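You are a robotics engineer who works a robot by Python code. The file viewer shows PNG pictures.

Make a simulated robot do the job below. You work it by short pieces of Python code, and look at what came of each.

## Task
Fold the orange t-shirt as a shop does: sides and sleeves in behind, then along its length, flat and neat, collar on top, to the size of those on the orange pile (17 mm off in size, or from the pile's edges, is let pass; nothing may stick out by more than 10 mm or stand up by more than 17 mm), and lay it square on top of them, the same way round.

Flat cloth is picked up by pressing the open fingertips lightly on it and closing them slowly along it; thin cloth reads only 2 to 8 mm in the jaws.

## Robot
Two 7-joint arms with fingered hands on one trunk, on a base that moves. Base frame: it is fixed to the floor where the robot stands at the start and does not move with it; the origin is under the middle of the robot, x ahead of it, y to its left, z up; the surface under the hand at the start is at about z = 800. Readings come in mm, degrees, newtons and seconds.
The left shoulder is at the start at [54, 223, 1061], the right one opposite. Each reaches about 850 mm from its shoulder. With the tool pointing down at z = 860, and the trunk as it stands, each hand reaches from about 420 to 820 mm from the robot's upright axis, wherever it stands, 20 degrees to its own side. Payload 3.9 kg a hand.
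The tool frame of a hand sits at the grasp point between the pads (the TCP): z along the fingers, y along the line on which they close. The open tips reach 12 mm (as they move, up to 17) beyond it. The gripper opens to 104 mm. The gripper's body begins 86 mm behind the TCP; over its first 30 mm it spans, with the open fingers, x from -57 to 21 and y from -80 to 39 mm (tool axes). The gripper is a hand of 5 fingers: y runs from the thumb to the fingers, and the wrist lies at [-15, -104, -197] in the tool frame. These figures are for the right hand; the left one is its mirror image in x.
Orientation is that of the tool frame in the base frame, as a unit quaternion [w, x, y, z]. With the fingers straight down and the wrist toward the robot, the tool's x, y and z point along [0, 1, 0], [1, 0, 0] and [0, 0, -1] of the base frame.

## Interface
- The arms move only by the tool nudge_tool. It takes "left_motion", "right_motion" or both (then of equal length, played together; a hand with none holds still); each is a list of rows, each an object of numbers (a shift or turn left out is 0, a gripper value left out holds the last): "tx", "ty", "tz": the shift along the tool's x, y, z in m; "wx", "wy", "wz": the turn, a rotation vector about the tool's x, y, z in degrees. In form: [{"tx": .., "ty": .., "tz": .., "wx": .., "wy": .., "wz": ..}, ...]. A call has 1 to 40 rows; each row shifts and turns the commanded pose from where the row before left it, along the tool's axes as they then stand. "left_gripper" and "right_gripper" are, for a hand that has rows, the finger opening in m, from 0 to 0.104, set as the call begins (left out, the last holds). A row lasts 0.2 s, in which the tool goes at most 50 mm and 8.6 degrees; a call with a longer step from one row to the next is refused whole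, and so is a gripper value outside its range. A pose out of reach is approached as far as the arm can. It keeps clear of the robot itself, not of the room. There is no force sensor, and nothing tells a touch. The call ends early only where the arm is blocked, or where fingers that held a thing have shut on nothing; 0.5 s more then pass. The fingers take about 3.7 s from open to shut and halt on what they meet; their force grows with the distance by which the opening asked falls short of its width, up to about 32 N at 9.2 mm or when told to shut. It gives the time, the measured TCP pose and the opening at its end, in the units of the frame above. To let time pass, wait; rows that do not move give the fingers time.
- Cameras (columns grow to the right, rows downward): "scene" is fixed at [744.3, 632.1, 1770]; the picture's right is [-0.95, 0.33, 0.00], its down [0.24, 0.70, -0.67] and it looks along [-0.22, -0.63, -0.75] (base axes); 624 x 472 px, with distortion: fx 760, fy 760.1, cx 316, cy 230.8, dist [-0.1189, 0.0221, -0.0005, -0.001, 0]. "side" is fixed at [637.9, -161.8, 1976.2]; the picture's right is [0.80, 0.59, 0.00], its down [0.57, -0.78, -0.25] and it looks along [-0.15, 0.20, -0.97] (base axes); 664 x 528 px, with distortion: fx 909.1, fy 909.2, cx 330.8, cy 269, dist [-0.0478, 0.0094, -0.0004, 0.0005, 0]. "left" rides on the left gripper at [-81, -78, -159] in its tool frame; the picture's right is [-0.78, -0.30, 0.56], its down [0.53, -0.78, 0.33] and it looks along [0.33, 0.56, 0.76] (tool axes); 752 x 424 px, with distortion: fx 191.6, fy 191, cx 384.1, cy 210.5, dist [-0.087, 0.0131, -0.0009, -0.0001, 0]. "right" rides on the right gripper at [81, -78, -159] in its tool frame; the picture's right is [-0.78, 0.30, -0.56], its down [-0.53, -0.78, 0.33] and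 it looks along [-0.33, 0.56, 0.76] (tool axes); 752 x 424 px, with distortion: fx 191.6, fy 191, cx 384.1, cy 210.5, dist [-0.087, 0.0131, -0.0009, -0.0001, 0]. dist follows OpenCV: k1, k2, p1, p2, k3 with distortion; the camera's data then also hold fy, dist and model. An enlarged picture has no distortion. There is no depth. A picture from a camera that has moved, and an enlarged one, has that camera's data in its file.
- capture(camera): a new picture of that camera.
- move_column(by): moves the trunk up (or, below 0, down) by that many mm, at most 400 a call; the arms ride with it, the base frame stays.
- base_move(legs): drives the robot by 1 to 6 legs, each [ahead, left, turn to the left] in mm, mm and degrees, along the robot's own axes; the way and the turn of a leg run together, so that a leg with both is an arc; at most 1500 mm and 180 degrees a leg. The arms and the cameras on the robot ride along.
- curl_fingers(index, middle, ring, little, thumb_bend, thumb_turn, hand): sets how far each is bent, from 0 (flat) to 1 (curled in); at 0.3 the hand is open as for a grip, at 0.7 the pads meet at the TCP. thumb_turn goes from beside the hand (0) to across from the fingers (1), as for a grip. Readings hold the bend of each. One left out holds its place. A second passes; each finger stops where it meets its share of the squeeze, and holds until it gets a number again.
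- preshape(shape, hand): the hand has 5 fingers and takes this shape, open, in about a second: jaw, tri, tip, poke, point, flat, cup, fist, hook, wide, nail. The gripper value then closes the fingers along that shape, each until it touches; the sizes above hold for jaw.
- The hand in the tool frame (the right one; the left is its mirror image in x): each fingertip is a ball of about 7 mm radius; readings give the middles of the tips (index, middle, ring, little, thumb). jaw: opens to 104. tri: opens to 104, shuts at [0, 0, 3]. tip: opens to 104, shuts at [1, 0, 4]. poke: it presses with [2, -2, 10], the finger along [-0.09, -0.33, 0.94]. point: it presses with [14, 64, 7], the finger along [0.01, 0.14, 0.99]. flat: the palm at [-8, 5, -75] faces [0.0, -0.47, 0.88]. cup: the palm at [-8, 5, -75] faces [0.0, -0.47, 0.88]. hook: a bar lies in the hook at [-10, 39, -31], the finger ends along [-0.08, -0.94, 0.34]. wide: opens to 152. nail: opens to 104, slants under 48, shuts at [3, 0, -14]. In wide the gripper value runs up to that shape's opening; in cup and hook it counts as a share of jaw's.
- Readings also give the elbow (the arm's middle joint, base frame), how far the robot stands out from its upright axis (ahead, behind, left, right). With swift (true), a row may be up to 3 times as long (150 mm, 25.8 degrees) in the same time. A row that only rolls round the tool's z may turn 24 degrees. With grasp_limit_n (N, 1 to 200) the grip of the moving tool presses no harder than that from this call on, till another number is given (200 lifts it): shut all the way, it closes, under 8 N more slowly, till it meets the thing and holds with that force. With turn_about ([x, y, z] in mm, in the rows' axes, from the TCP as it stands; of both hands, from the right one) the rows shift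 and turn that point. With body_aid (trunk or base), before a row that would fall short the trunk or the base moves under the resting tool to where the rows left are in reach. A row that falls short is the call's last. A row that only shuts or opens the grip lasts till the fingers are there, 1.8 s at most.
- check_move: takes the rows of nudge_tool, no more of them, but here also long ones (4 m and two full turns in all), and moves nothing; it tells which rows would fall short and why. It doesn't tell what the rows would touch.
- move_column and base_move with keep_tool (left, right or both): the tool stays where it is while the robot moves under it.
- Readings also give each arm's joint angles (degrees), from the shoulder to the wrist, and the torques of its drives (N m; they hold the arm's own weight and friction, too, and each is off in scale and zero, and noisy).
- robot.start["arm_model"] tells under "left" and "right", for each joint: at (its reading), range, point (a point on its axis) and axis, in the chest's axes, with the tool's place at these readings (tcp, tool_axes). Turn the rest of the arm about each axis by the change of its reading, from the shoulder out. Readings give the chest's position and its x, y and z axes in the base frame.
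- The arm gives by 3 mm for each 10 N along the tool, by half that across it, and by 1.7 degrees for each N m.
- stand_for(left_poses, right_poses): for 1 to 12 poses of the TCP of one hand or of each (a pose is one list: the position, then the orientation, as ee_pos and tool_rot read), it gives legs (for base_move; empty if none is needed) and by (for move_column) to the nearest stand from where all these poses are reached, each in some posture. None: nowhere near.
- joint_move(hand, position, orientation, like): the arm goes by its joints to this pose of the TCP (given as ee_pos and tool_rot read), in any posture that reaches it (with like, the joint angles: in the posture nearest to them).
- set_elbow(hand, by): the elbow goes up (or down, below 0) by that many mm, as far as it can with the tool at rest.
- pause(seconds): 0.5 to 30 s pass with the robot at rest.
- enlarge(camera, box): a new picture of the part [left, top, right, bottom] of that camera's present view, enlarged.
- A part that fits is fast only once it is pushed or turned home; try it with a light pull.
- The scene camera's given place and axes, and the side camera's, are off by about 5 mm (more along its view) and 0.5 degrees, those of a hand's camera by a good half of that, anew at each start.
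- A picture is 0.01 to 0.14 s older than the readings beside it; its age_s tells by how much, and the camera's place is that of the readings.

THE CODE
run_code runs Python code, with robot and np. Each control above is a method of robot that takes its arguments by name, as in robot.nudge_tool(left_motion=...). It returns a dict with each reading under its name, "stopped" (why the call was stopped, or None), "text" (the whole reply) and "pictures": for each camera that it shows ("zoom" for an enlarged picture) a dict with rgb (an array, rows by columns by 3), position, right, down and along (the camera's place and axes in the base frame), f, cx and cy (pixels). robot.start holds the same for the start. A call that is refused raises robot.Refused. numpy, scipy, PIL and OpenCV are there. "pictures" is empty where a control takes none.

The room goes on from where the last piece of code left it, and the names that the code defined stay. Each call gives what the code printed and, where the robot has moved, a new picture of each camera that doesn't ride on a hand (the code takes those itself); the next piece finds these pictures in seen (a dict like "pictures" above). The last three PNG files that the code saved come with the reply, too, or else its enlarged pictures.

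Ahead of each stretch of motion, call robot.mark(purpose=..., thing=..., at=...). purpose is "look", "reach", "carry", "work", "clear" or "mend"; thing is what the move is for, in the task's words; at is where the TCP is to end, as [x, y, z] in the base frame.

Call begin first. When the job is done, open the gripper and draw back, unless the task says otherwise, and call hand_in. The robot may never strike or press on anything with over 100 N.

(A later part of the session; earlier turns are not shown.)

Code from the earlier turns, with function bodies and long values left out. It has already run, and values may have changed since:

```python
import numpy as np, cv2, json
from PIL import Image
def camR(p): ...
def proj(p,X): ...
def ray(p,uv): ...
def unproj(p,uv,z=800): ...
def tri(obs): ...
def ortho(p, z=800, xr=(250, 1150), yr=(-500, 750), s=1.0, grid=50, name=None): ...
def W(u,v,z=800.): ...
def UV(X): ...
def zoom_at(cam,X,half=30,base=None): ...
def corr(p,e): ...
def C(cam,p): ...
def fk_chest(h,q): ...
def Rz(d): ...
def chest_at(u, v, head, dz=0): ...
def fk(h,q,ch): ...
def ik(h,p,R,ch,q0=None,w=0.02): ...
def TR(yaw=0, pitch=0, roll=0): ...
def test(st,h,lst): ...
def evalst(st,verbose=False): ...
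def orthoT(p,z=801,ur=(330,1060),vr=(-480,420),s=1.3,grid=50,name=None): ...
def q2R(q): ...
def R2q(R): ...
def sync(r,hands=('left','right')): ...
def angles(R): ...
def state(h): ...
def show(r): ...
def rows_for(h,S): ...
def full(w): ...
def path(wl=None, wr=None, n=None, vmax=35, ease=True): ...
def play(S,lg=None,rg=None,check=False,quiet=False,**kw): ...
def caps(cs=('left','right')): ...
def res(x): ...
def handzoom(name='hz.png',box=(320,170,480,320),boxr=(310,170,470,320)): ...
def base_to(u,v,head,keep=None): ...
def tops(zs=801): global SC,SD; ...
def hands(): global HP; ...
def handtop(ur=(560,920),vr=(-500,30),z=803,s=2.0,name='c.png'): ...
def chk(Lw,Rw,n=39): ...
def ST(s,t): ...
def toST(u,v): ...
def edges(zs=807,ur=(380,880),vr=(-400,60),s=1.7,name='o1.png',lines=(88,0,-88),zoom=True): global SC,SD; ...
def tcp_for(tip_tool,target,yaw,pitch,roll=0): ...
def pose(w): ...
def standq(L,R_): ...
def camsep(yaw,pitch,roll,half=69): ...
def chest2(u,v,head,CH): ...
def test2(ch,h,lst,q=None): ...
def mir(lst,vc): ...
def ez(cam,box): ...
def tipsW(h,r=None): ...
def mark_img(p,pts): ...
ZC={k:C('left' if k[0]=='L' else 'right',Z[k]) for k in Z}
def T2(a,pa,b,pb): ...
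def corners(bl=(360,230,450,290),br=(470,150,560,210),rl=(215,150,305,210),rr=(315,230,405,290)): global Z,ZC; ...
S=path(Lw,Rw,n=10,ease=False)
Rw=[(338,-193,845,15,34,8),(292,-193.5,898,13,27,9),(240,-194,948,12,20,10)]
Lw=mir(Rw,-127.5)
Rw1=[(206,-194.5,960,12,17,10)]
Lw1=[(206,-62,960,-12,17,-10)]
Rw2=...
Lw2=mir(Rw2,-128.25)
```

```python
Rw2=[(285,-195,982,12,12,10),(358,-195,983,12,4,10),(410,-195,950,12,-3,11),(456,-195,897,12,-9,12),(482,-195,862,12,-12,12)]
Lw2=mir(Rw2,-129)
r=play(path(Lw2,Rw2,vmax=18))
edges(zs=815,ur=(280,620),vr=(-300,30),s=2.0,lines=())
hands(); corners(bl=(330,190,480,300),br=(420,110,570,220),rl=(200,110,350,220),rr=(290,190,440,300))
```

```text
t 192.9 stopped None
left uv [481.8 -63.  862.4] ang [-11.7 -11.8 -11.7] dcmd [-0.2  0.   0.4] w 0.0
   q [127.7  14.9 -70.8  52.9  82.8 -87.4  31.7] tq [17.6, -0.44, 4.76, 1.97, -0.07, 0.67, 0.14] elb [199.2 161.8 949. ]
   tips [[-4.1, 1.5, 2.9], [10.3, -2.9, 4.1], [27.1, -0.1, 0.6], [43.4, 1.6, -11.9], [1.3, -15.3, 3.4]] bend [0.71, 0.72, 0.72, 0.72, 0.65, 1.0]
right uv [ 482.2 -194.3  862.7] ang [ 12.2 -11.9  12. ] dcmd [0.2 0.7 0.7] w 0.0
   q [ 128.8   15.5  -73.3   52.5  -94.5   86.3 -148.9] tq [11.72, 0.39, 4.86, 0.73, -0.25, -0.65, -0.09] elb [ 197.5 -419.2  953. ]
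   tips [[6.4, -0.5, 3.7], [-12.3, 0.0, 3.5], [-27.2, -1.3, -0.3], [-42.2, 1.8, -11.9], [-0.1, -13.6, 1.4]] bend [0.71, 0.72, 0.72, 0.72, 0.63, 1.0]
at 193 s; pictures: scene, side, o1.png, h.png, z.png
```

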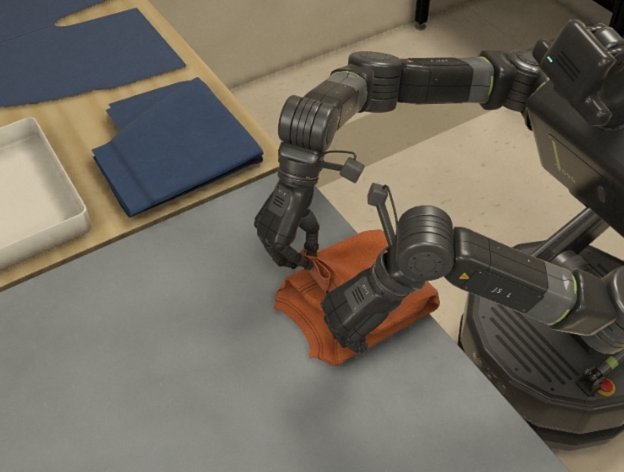

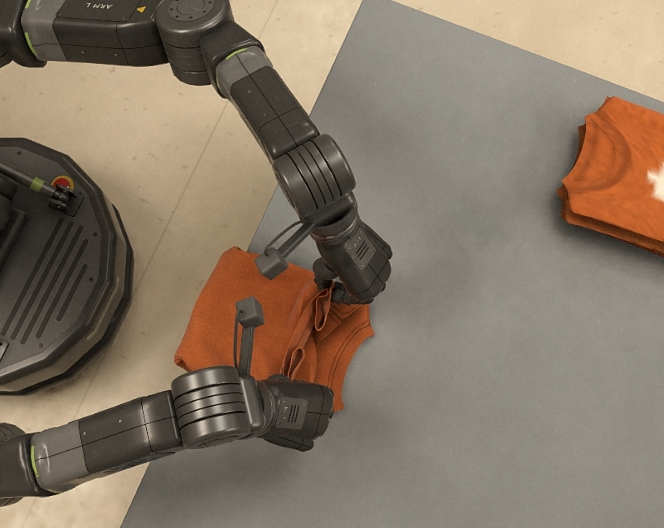

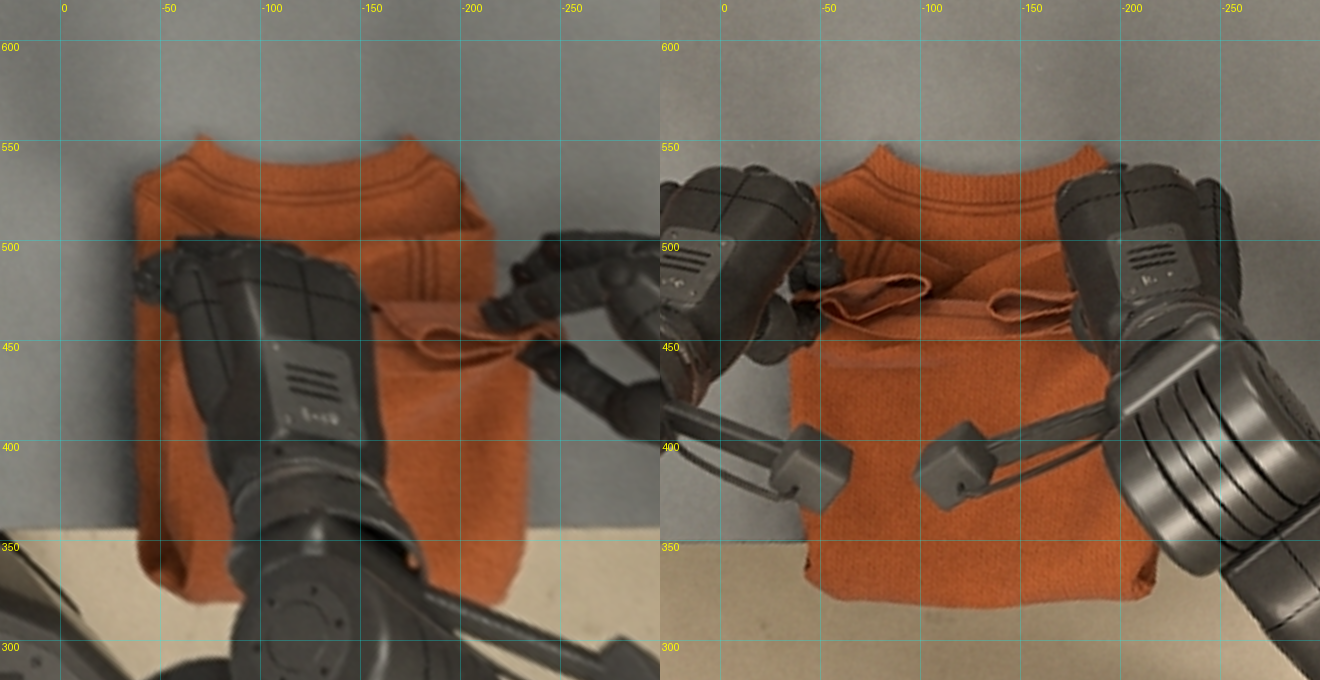

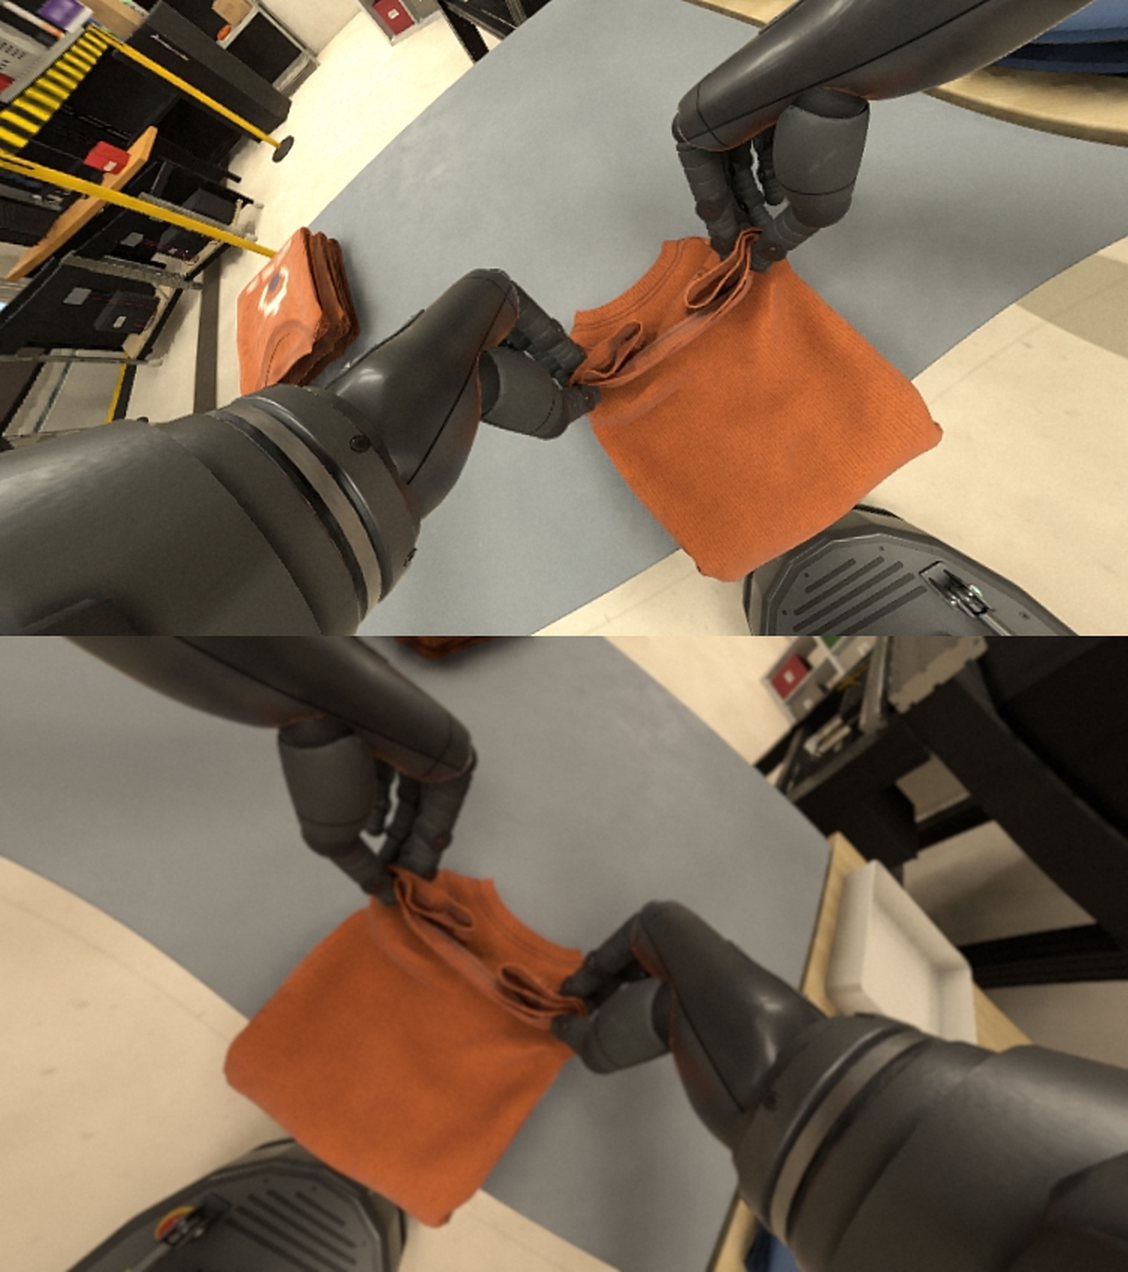

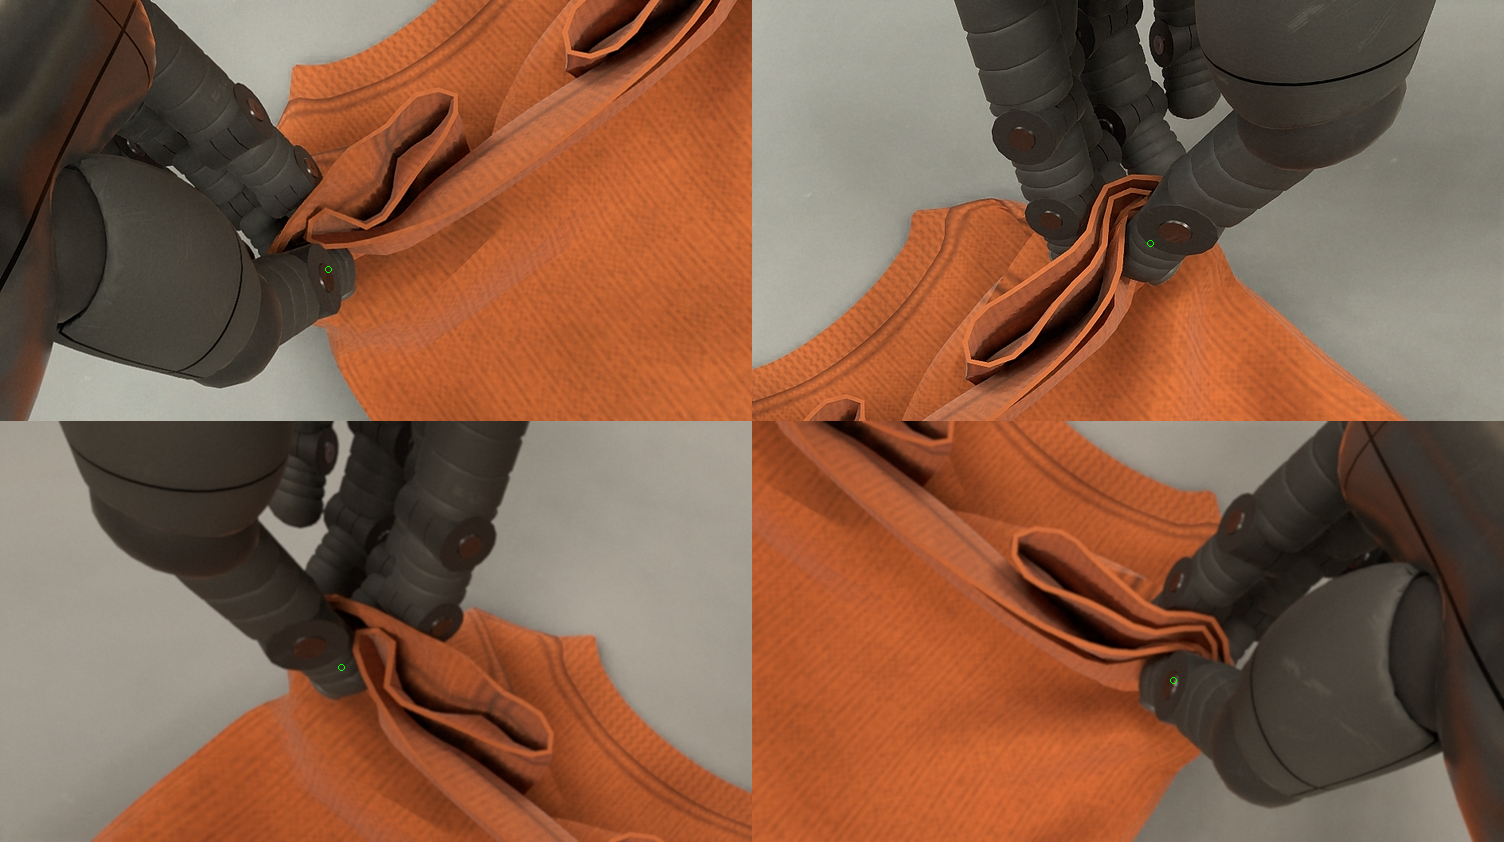

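```python
print(T2(ZC['LL'],(455,93),ZC['RL'],(551,329)))
print(T2(ZC['LR'],(970-752,362),ZC['RR'],(1016-752,536-421)))
print(T2(ZC['LL'],(311,211),ZC['RL'],(362,209)))
print('neck L',T2(ZC['LL'],(294,66),ZC['RL'],(594,214)),'neck R',T2(ZC['LR'],(913-752,211),ZC['RR'],(1213-752,493-421)))
for h in('left','right'): print(h,np.array([UV(t) for t in tipsW(h)]))
for u,p in[(520,-16),(520,-12),(535,-8),(545,-5),(555,0)]:
    chk([(u,-63,838,-12,p,-12)],[(u,-195,838,12,p,12)],n=10)
```

```text
(array([ 482. , -113.9,  868. ]), array([-0.1, -0.1]), array([-0.2,  0.2]))
(array([ 472.4, -142. ,  867.5]), array([-0.7, -0.8]), array([-0.8,  1. ]))
(array([472.9, -69.8, 889.8]), array([5.2, 6.1]), array([ 5. , -6.1]))
neck L (array([547.3, -78.3, 801.6]), array([-0.3, -0.4]), array([-0.4,  0.5])) neck R (array([ 548.8, -183. ,  798.1]), array([0.7, 0.8]), array([ 0.6, -0.7]))
left [[481.9 -67.7 860.1]
 [479.7 -53.1 857. ]
 [485.9 -36.9 856.5]
 [493.1 -19.5 864.9]
 [466.6 -59.2 862. ]]
right [[ 479.7 -187.7  860.6]
 [ 483.3 -205.6  856.9]
 [ 485.5 -220.9  857.7]
 [ 493.7 -236.6  865.2]
 [ 468.8 -197.   864.2]]
every row is in reach
every row is in reach
every row is in reach
every row is in reach
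every row is in reach
at 193 s; pictures: scene, side
```

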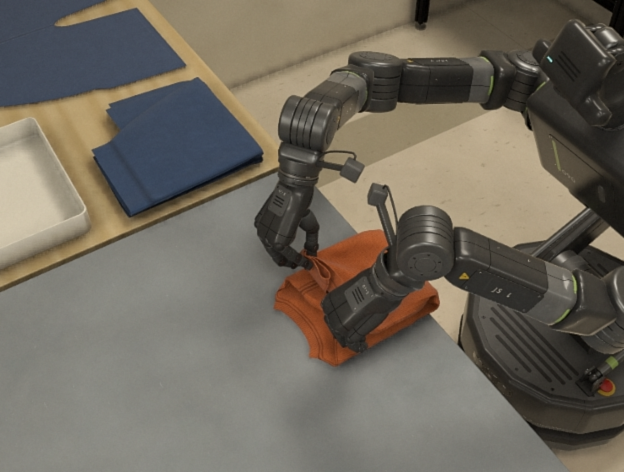

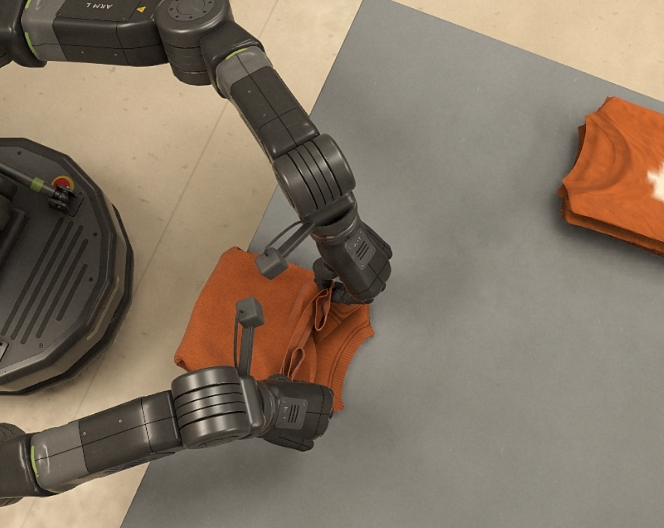

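```python
Rw=[(500,-195.5,848,12,-15,12),(514,-196,839,12,-17,12)]; Lw=mir(Rw,-129.3)
if chk(Lw,Rw):
    r=play(path(Lw,Rw,vmax=10))
    edges(zs=812,ur=(280,620),vr=(-300,30),s=2.0,lines=())
    hands(); handtop(ur=(290,580),vr=(-270,10),z=812,s=2.4)
```

```text
every row is in reach
t 195.2 stopped None
left uv [515.6 -62.9 839.6] ang [-12.1 -16.8 -11.8] dcmd [ 1.6 -0.3  0.6] w 0.0
   q [129.1   1.6 -70.9  22.8  83.2 -87.7  15.5] tq [18.88, 0.32, 2.24, 3.01, 0.01, 0.57, 0.2] elb [204.   85.7 958. ]
   tips [[-4.1, 1.5, 2.9], [10.3, -2.9, 4.1], [27.1, -0.1, 0.6], [43.4, 1.6, -11.9], [1.3, -15.3, 3.4]] bend [0.71, 0.72, 0.72, 0.72, 0.65, 1.0]
right uv [ 515.7 -194.9  840.2] ang [ 12.2 -16.8  12.1] dcmd [1.7 1.1 1.2] w 0.0
   q [ 129.7    2.3  -74.1   23.2  -93.4   87.1 -164.6] tq [12.74, 0.64, 2.58, 1.68, -0.07, -0.58, -0.02] elb [ 202.7 -344.4  960. ]
   tips [[6.4, -0.5, 3.7], [-12.3, 0.0, 3.5], [-27.2, -1.3, -0.3], [-42.2, 1.8, -11.9], [-0.1, -13.6, 1.4]] bend [0.71, 0.72, 0.72, 0.72, 0.63, 1.0]
at 195 s; pictures: scene, side, o1.png, h.png, c.png
```

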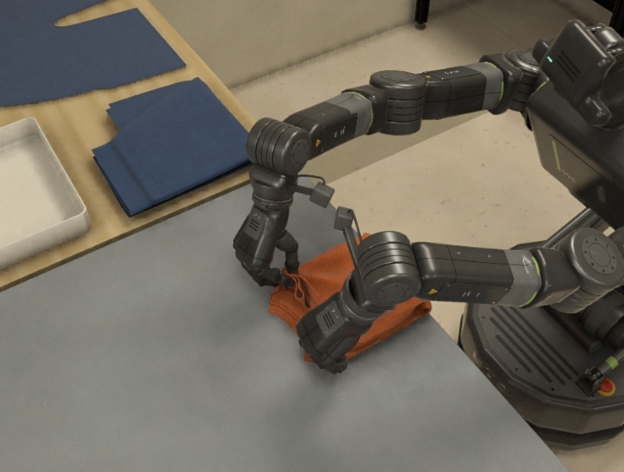

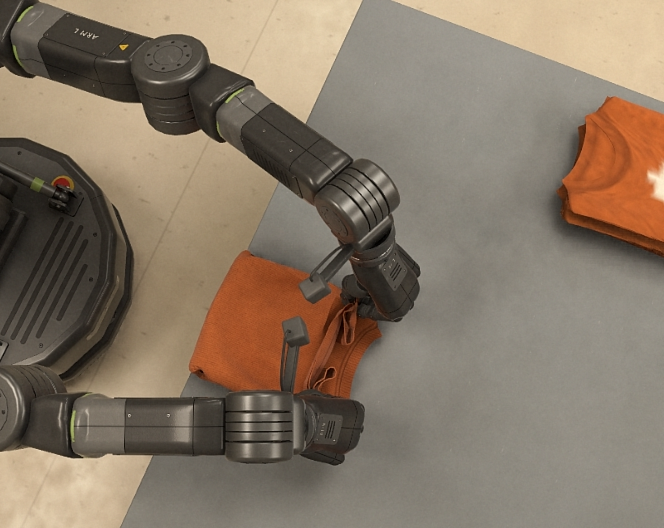

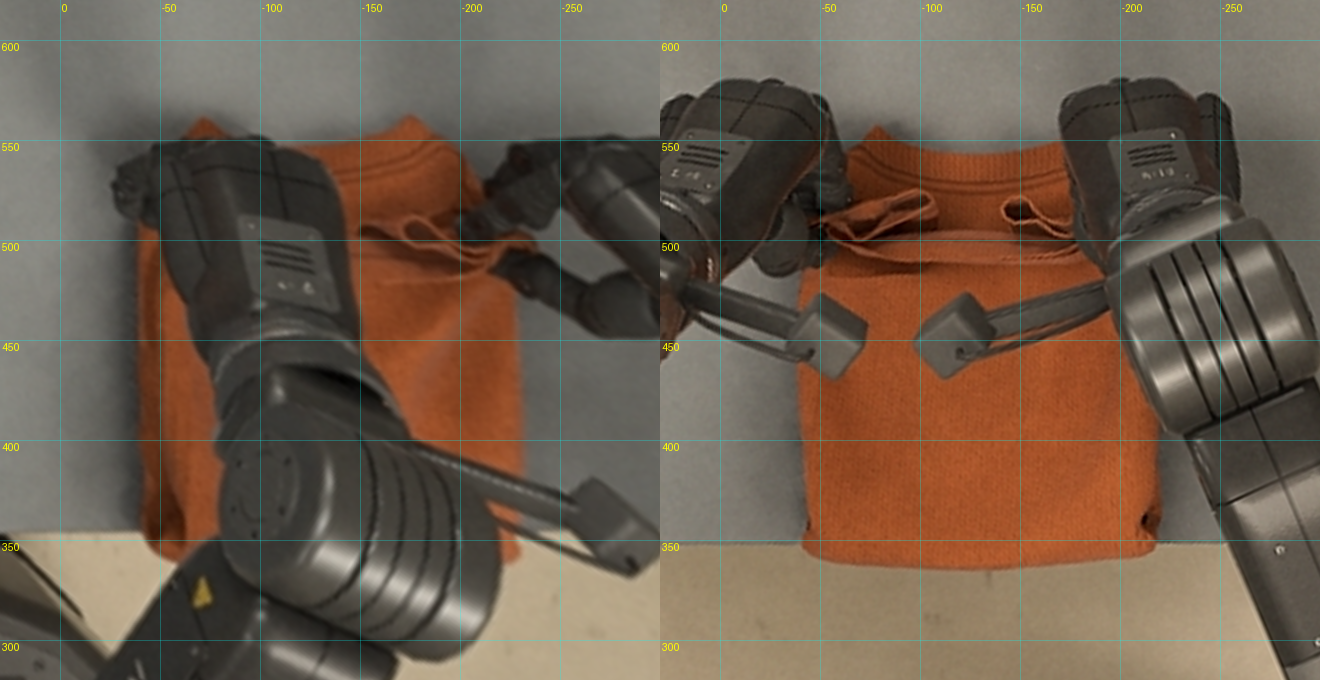

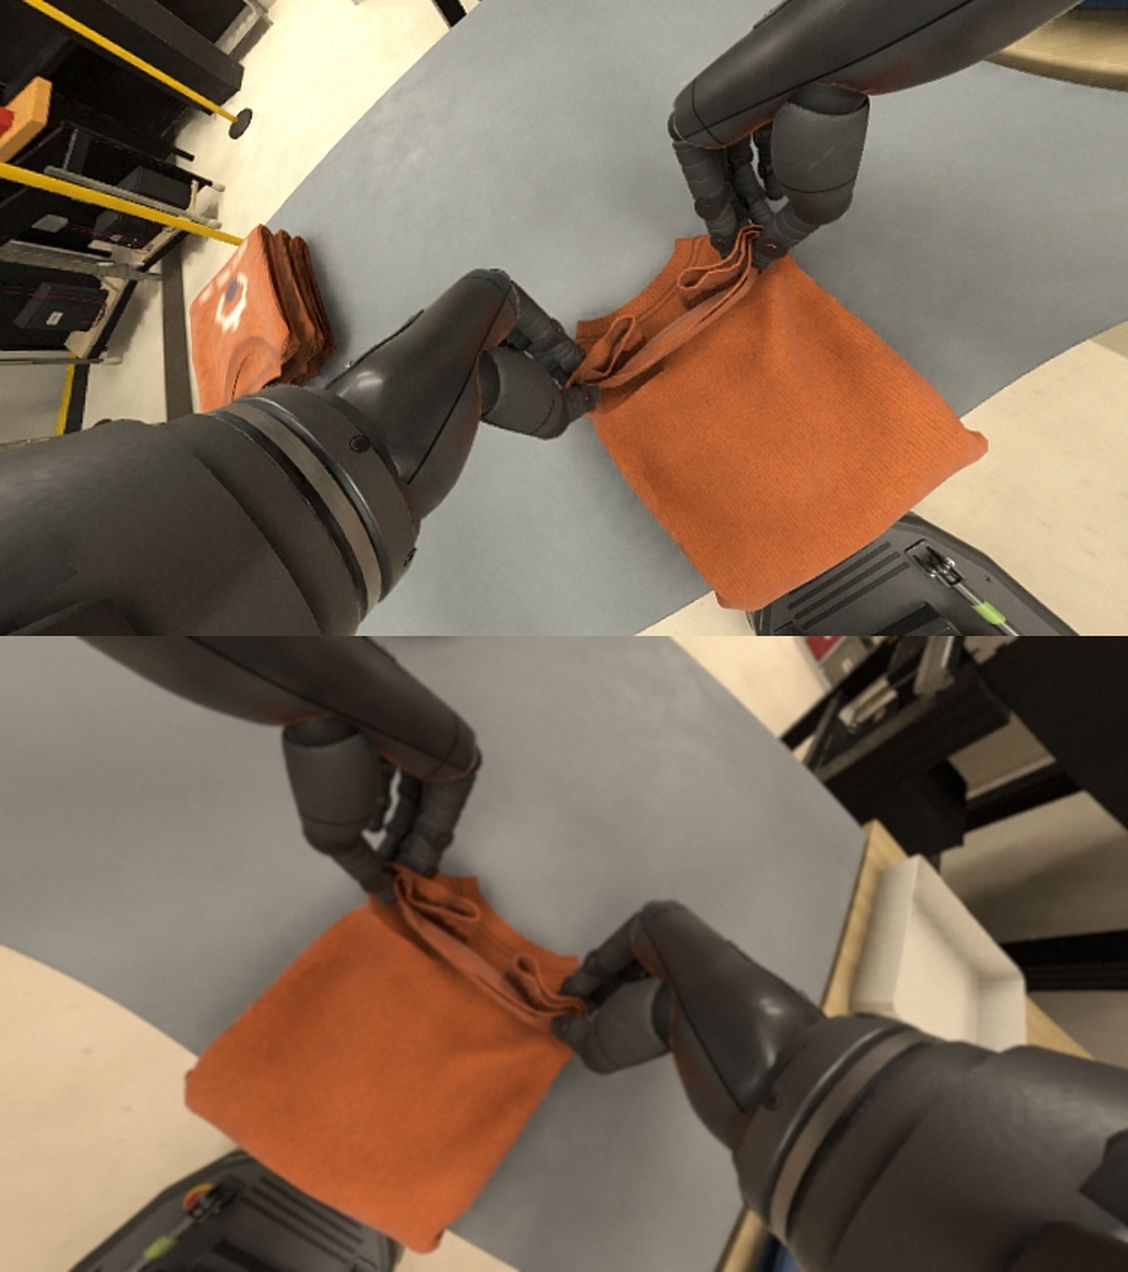

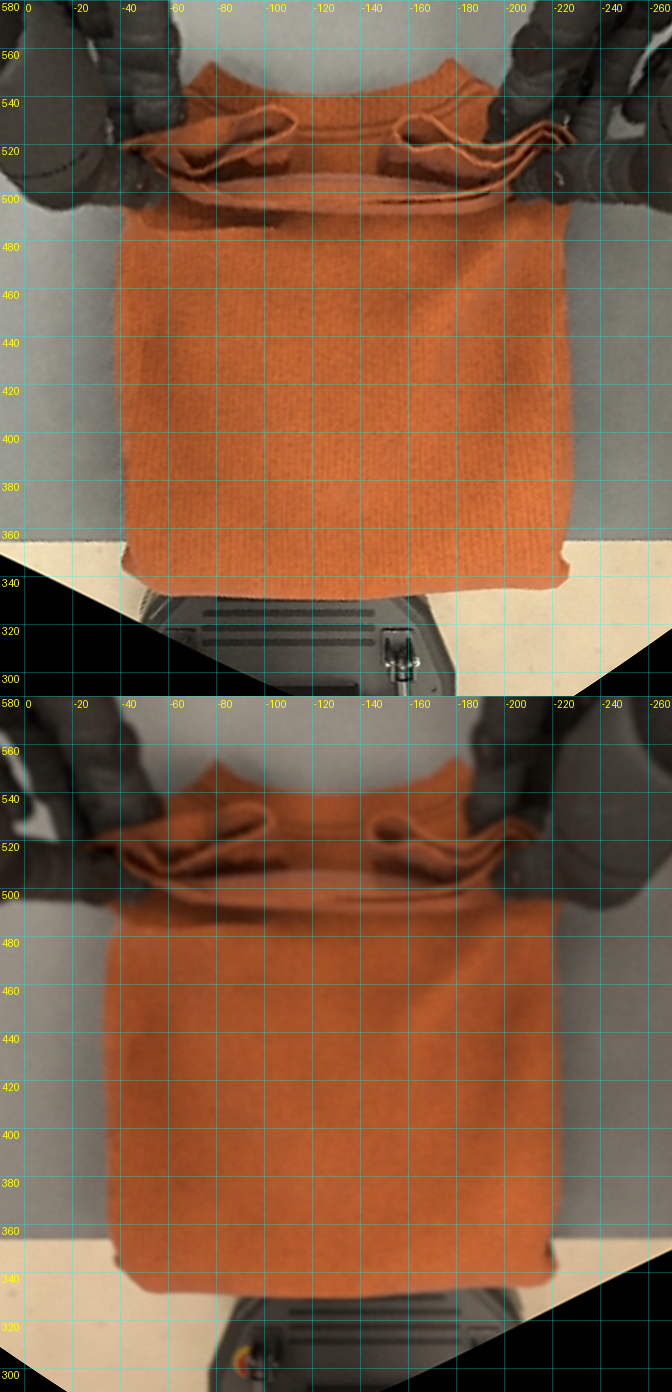

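```python
robot.mark(purpose='clear',thing='hem of the orange t-shirt',at=W(540,-63,872).tolist())
Rw=[(519,-196,839,12,-14,12),(542,-196,842,12,-6,11),(546,-196,856,12,-2,10),(520,-196,880,13,3,9)]; Lw=mir(Rw,-129.3)
if chk(Lw,Rw):
    S=path(Lw,Rw,vmax=12)
    for h in S: S[h]=np.vstack([state(h),state(h),S[h]])
    r=play(S,lg=22,rg=22)
    edges(zs=812,ur=(280,620),vr=(-300,30),s=2.0,lines=())
    hands(); handtop(ur=(290,580),vr=(-270,10),z=812,s=2.4)
```

```text
every row is in reach
t 199.5 stopped None
left uv [519.2 -62.3 880. ] ang [-13.2   3.   -9. ] dcmd [-0.8  0.3  0. ] w 22.4
   q [127.9  18.1 -72.5  58.9  76.8 -74.9  30.9] tq [18.23, -1.22, 5.39, 0.96, -0.17, 0.74, 0.11] elb [195.1 179.2 947. ]
   tips [[-6.5, 17.2, 4.4], [11.5, 19.2, 2.9], [27.5, 18.4, 0.1], [42.0, 20.3, -12.2], [0.1, -20.2, 3.2]] bend [0.61, 0.62, 0.62, 0.61, 0.62, 1.0]
right uv [ 520.  -195.9  880.1] ang [13.  3.  9.] dcmd [0.  0.1 0.1] w 21.8
   q [ 129.2   18.8  -75.2   58.9 -101.    73.6 -148.9] tq [11.94, -0.4, 5.67, 0.45, -0.29, -0.7, -0.06] elb [ 193.2 -437.7  953. ]
   tips [[6.5, 17.8, 4.4], [-10.6, 19.2, 3.7], [-28.0, 19.3, -0.7], [-42.5, 20.2, -11.9], [0.6, -18.4, 3.2]] bend [0.61, 0.61, 0.62, 0.62, 0.62, 1.0]
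at 199 s; pictures: scene, side, o1.png, h.png, c.png
```

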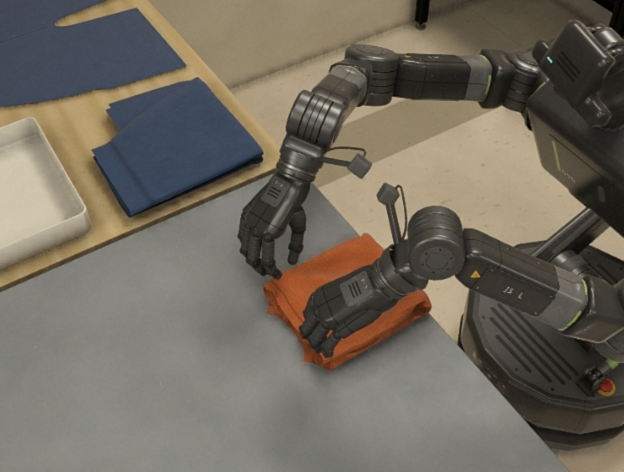

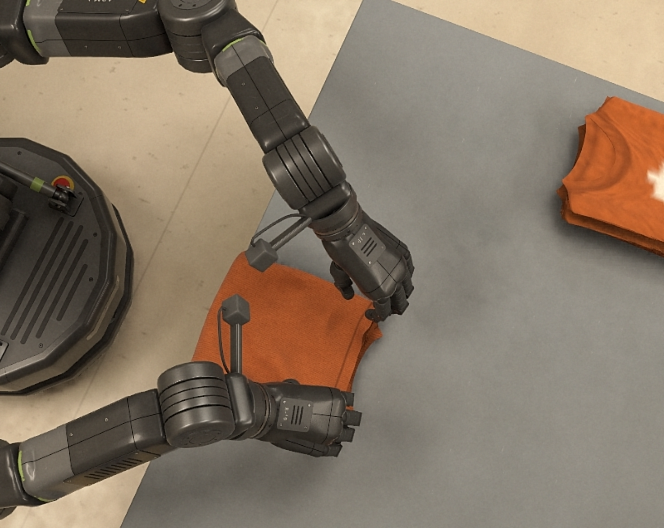

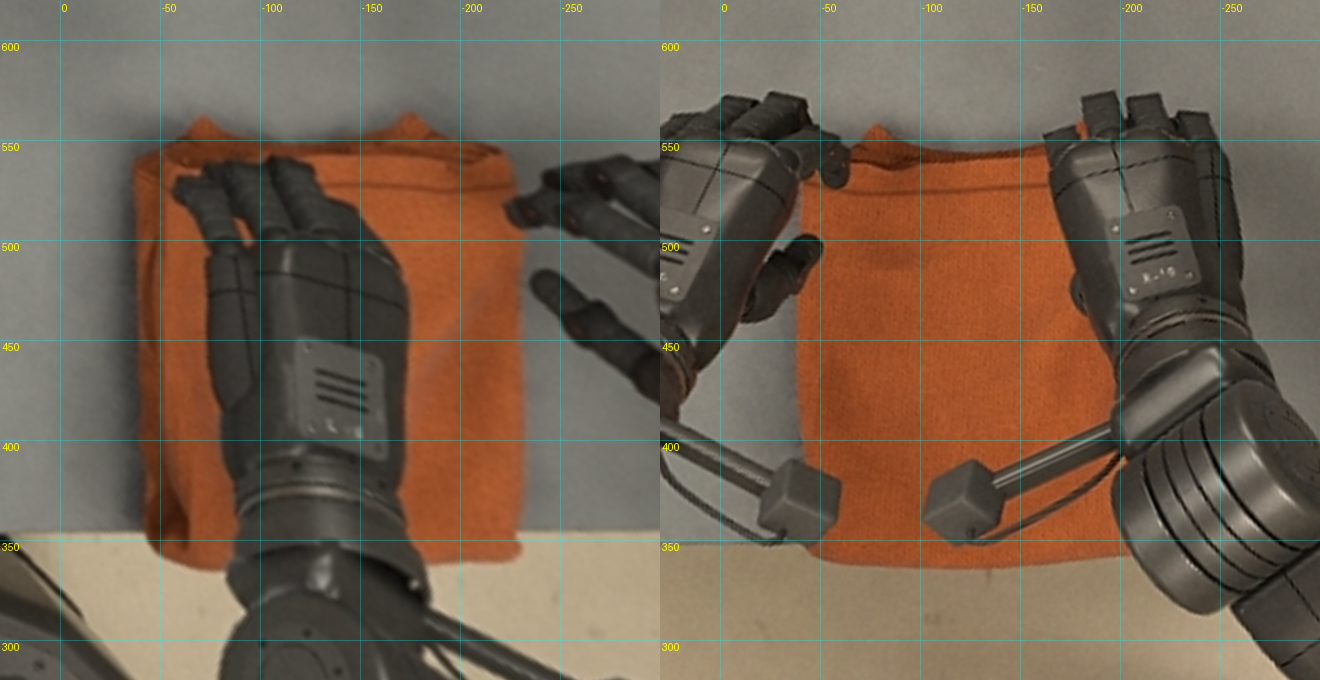

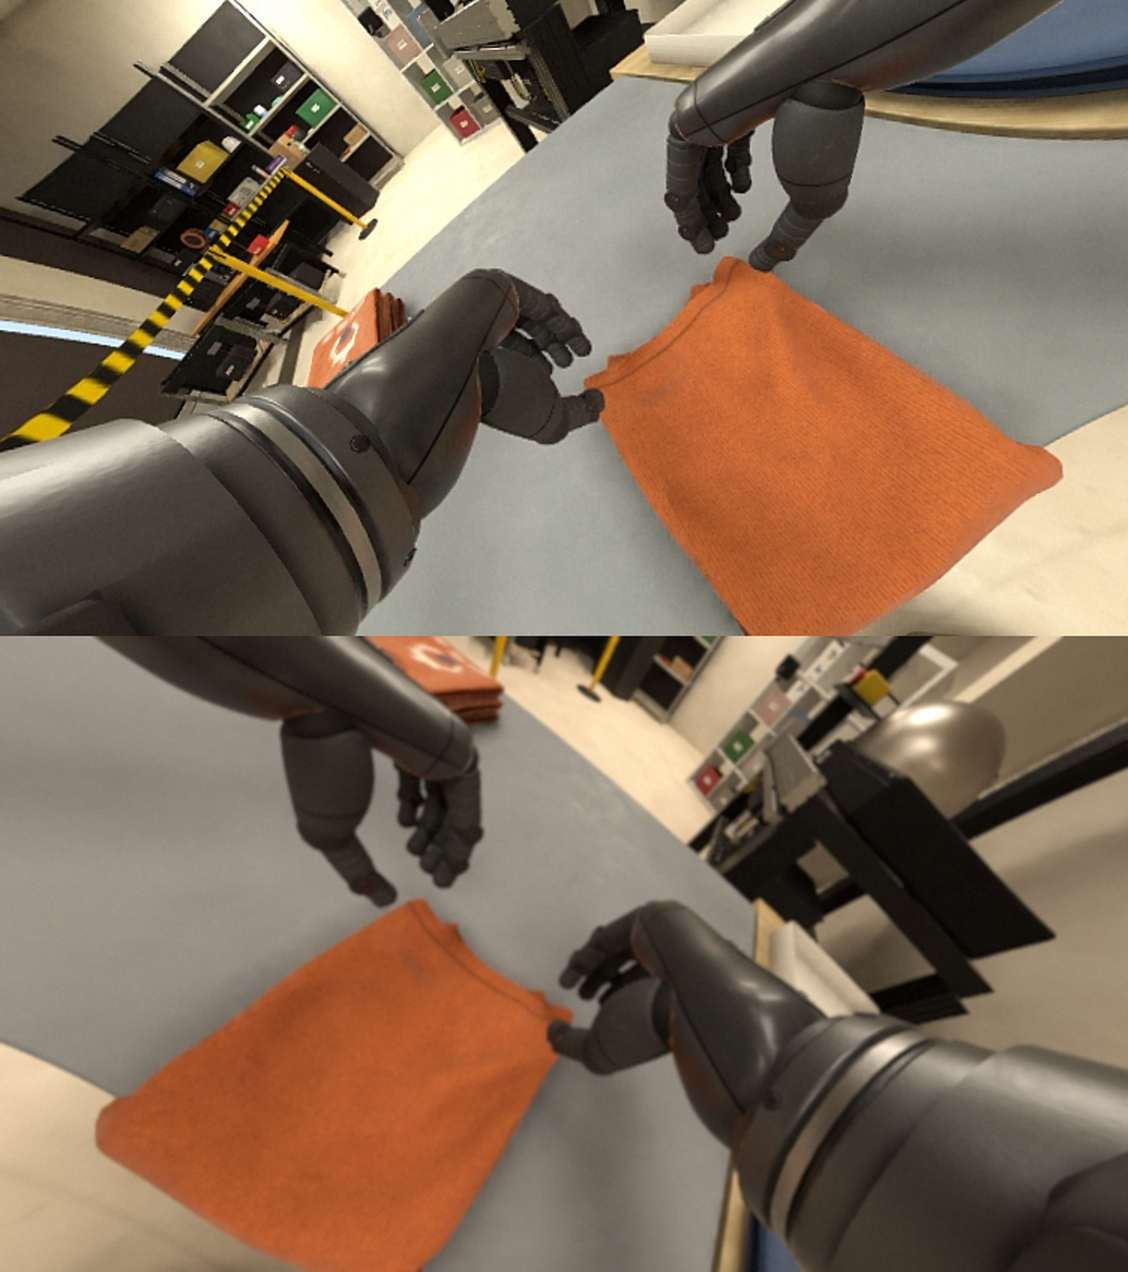

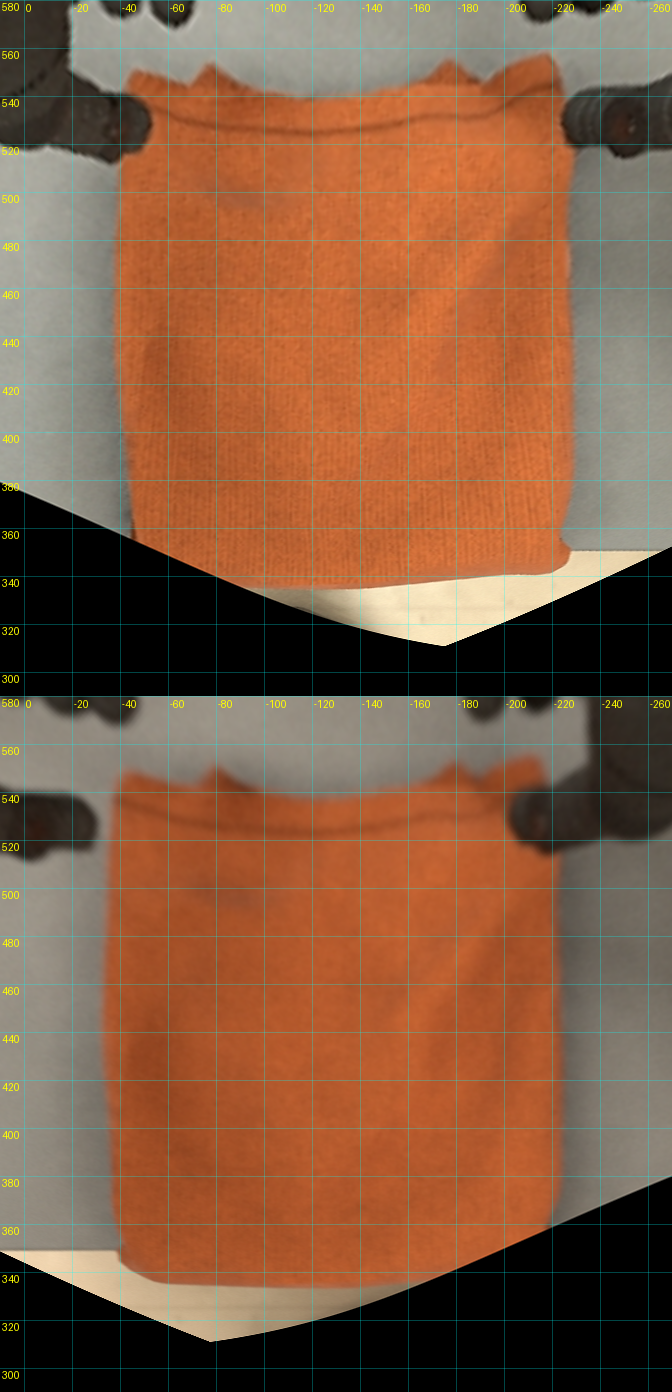

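```python
a=ez('scene',(250,215,450,375)); b=ez('scene',(370,275,445,335)); c=ez('scene',(250,255,325,320)); d=ez('scene',(290,320,365,378))
ZS=[C('scene',p) for p in(a,b,c,d)]
I=Image.new('RGB',(1248,960))
for k,p in enumerate((a,b,c,d)): I.paste(Image.fromarray(p['rgb']),((k%2)*624,(k//2)*480))
I.save('z.png')
# height map by plane sweep between the two hand cameras
def sweep(pa,pb,ur,vr,zs,s=2.0,win=25):
    best=None; sc=[]
    for z in zs:
        A=np.array(orthoT(pa,z=z,ur=ur,vr=vr,s=s,grid=0)).astype(np.float32).mean(2); B=np.array(orthoT(pb,z=z,ur=ur,vr=vr,s=s,grid=0)).astype(np.float32).mean(2)
        hp=lambda X:cv2.GaussianBlur(X,(0,0),1.5)-cv2.GaussianBlur(X,(0,0),6)
        A,B=hp(A),hp(B); g=lambda X:cv2.GaussianBlur(X,(0,0),win/2)
        sc.append(g(A*B)/np.sqrt(g(A*A)*g(B*B)+1e-6))
    sc=np.array(sc); return np.array(zs)[sc.argmax(0)],sc.max(0)
la=C('left',ez('left',(380,150,720,424))); ra=C('right',ez('right',(50,160,400,424)))
Hh,Q=sweep(la,ra,(340,560),(-225,-35),np.arange(804,846,1.0))
print(np.round(Hh[10::30,15::35]).astype(int)); print(np.round(Q[10::30,15::35],1))
```

```text
[[833 821 804 811 806 804 804 804 804 816 833]
 [845 827 811 814 812 806 808 804 816 819 830]
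 [817 830 823 822 816 804 804 804 819 817 829]
 [845 825 837 841 843 813 813 819 821 806 844]
 [815 828 829 821 845 817 817 819 821 825 814]
 [818 827 830 829 826 819 818 819 827 827 826]
 [819 824 825 827 824 820 818 824 827 821 827]
 [819 824 824 827 824 820 820 827 821 820 828]
 [845 829 823 827 826 820 822 825 819 821 829]
 [844 832 823 825 827 822 822 822 818 831 829]
 [813 833 824 825 827 825 824 819 818 832 833]
 [815 834 830 825 826 826 822 818 822 833 831]
 [820 815 833 830 823 821 819 822 830 833 826]
 [822 841 804 828 824 820 821 807 809 845 845]
 [829 844 845 809 829 833 831 808 805 845 840]]
[[ 0.4  0.5  0.6  0.8  0.5  0.7  0.8  0.5  0.5  0.7  0.5]
 [ 0.2  0.6  0.5  0.8  0.5  0.6  0.7  0.6  0.5  0.5  0.1]
 [ 0.1  0.5  0.7  0.7  0.7  0.7  0.6  0.6  0.5  0.2  0.1]
 [ 0.1  0.2  0.8  0.8  0.8  0.5  0.4  0.4  0.4  0.1  0.2]
 [ 0.4  0.4  0.4  0.5  0.4  0.5  0.4  0.6  0.5  0.3  0.4]
 [ 0.4  0.5  0.4  0.5  0.5  0.4  0.5  0.5  0.4  0.5  0.6]
 [ 0.5  0.6  0.5  0.6  0.6  0.5  0.4  0.3  0.6  0.5  0.5]
 [ 0.4  0.6  0.5  0.6  0.6  0.6  0.5  0.7  0.5  0.5  0.6]
 [ 0.3  0.6  0.7  0.6  0.6  0.6  0.5  0.6  0.6  0.5  0.4]
 [ 0.5  0.6  0.7  0.6  0.6  0.6  0.6  0.6  0.6  0.4  0.3]
 [ 0.5  0.3  0.6  0.6  0.7  0.6  0.6  0.6  0.6  0.5  0.4]
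 [ 0.6  0.3  0.5  0.7  0.6  0.6  0.4  0.6  0.5  0.6  0.4]
 [ 0.5  0.2  0.5  0.6  0.6  0.5  0.6  0.5  0.5  0.3  0.3]
 [ 0.2  0.2  0.3  0.2  0.6  0.6  0.5  0.1  0.   0.2  0.2]
 [ 0.2  0.2  0.2  0.1  0.8  0.8  0.6  0.1 -0.   0.2  0.1]]
at 199 s; pictures: z.png
```

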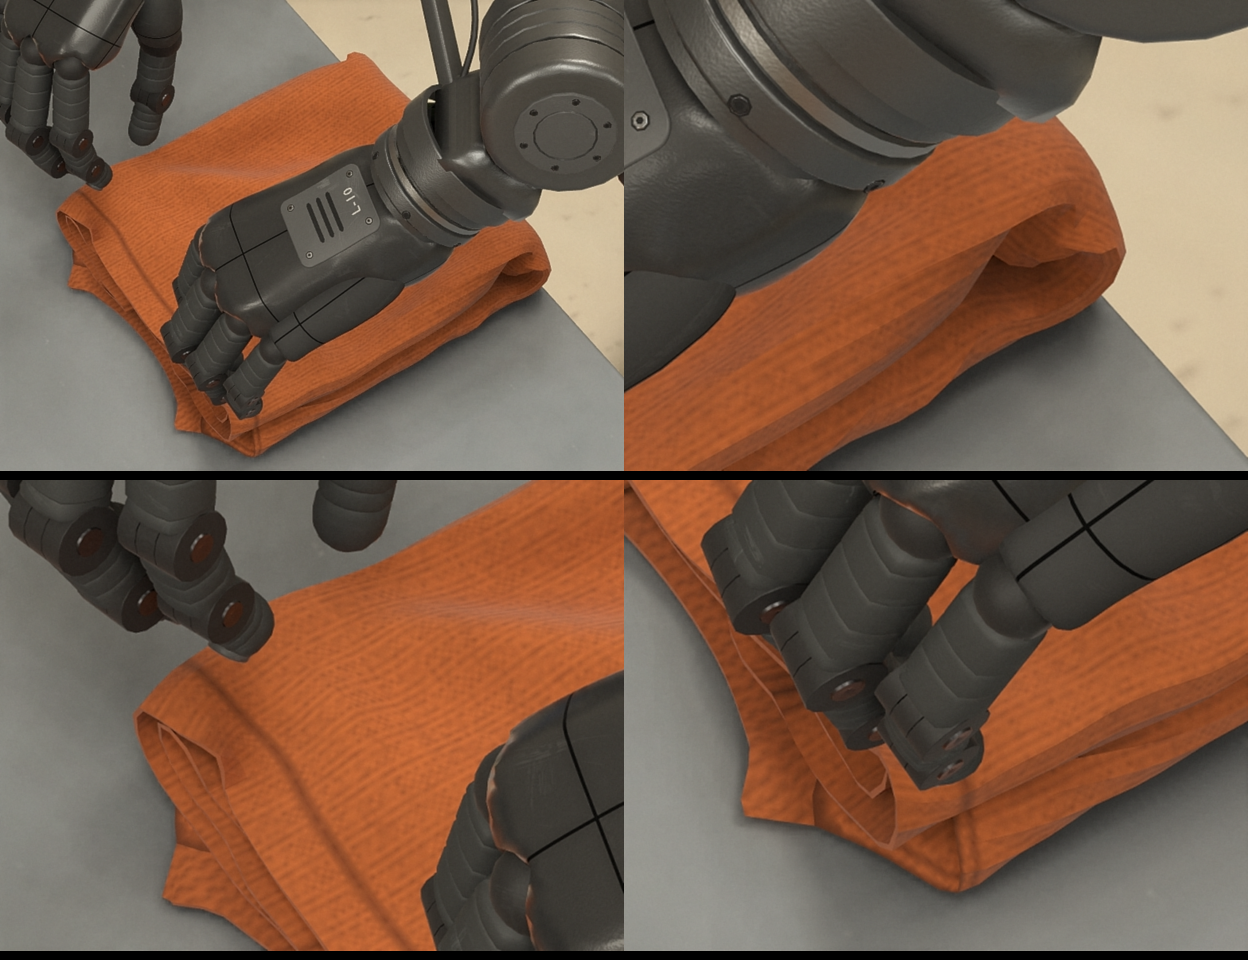

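```python
robot.mark(purpose='work',thing='orange t-shirt: press the fold and slide it over the table edge',at=W(367,-66,819).tolist())
Rw=[(440,-195,874,15,4,8),(392,-195,852,15,4,8),(388,-195,832,15,4,8)]; Lw=mir(Rw,-130.5)
S=path(Lw,Rw,vmax=30)
for h,v in(('left',-66),('right',-195)):
    e=S[h][-1]
    S[h]=np.vstack([S[h]]+[np.r_[u,v,z,e[3:]] for u,z in[(388,826),(388,821),(388,818.5),(387,818),(383,818),(377,818),(371,818),(368,818)]])
r=play(S)
edges(zs=812,ur=(280,620),vr=(-300,30),s=2.0,lines=())
hands(); handtop(ur=(290,580),vr=(-270,10),z=812,s=2.4)
```

```text
t 203.3 stopped None
left uv [368.  -65.2 819.5] ang [-15.    4.1  -7.8] dcmd [0.  0.8 1.5] w 22.4
   q [121.7  36.2 -73.  106.9  70.4 -79.3  58.4] tq [11.88, -1.26, 4.6, 0.33, -0.04, -0.05, 0.01] elb [159.7 273.8 910. ]
   tips [[-6.5, 17.2, 4.4], [11.4, 18.4, 4.0], [27.5, 18.4, 0.1], [42.0, 20.3, -12.2], [0.5, -18.9, 3.4]] bend [0.62, 0.62, 0.62, 0.61, 0.61, 1.0]
right uv [ 368.2 -194.8  820.3] ang [14.8  4.   8. ] dcmd [0.2 0.2 2.3] w 21.8
   q [ 125.2   37.8  -77.4  107.1 -107.4   76.2 -120.9] tq [7.87, -0.22, 4.89, -0.17, 0.0, 0.05, -0.14] elb [ 152.6 -536.   924. ]
   tips [[6.5, 17.8, 4.4], [-11.2, 17.7, 4.0], [-27.8, 18.1, 0.4], [-42.5, 20.2, -11.9], [-0.4, -17.0, 3.0]] bend [0.61, 0.61, 0.62, 0.62, 0.61, 1.0]
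at 204 s; pictures: scene, side, o1.png, h.png, c.png
```

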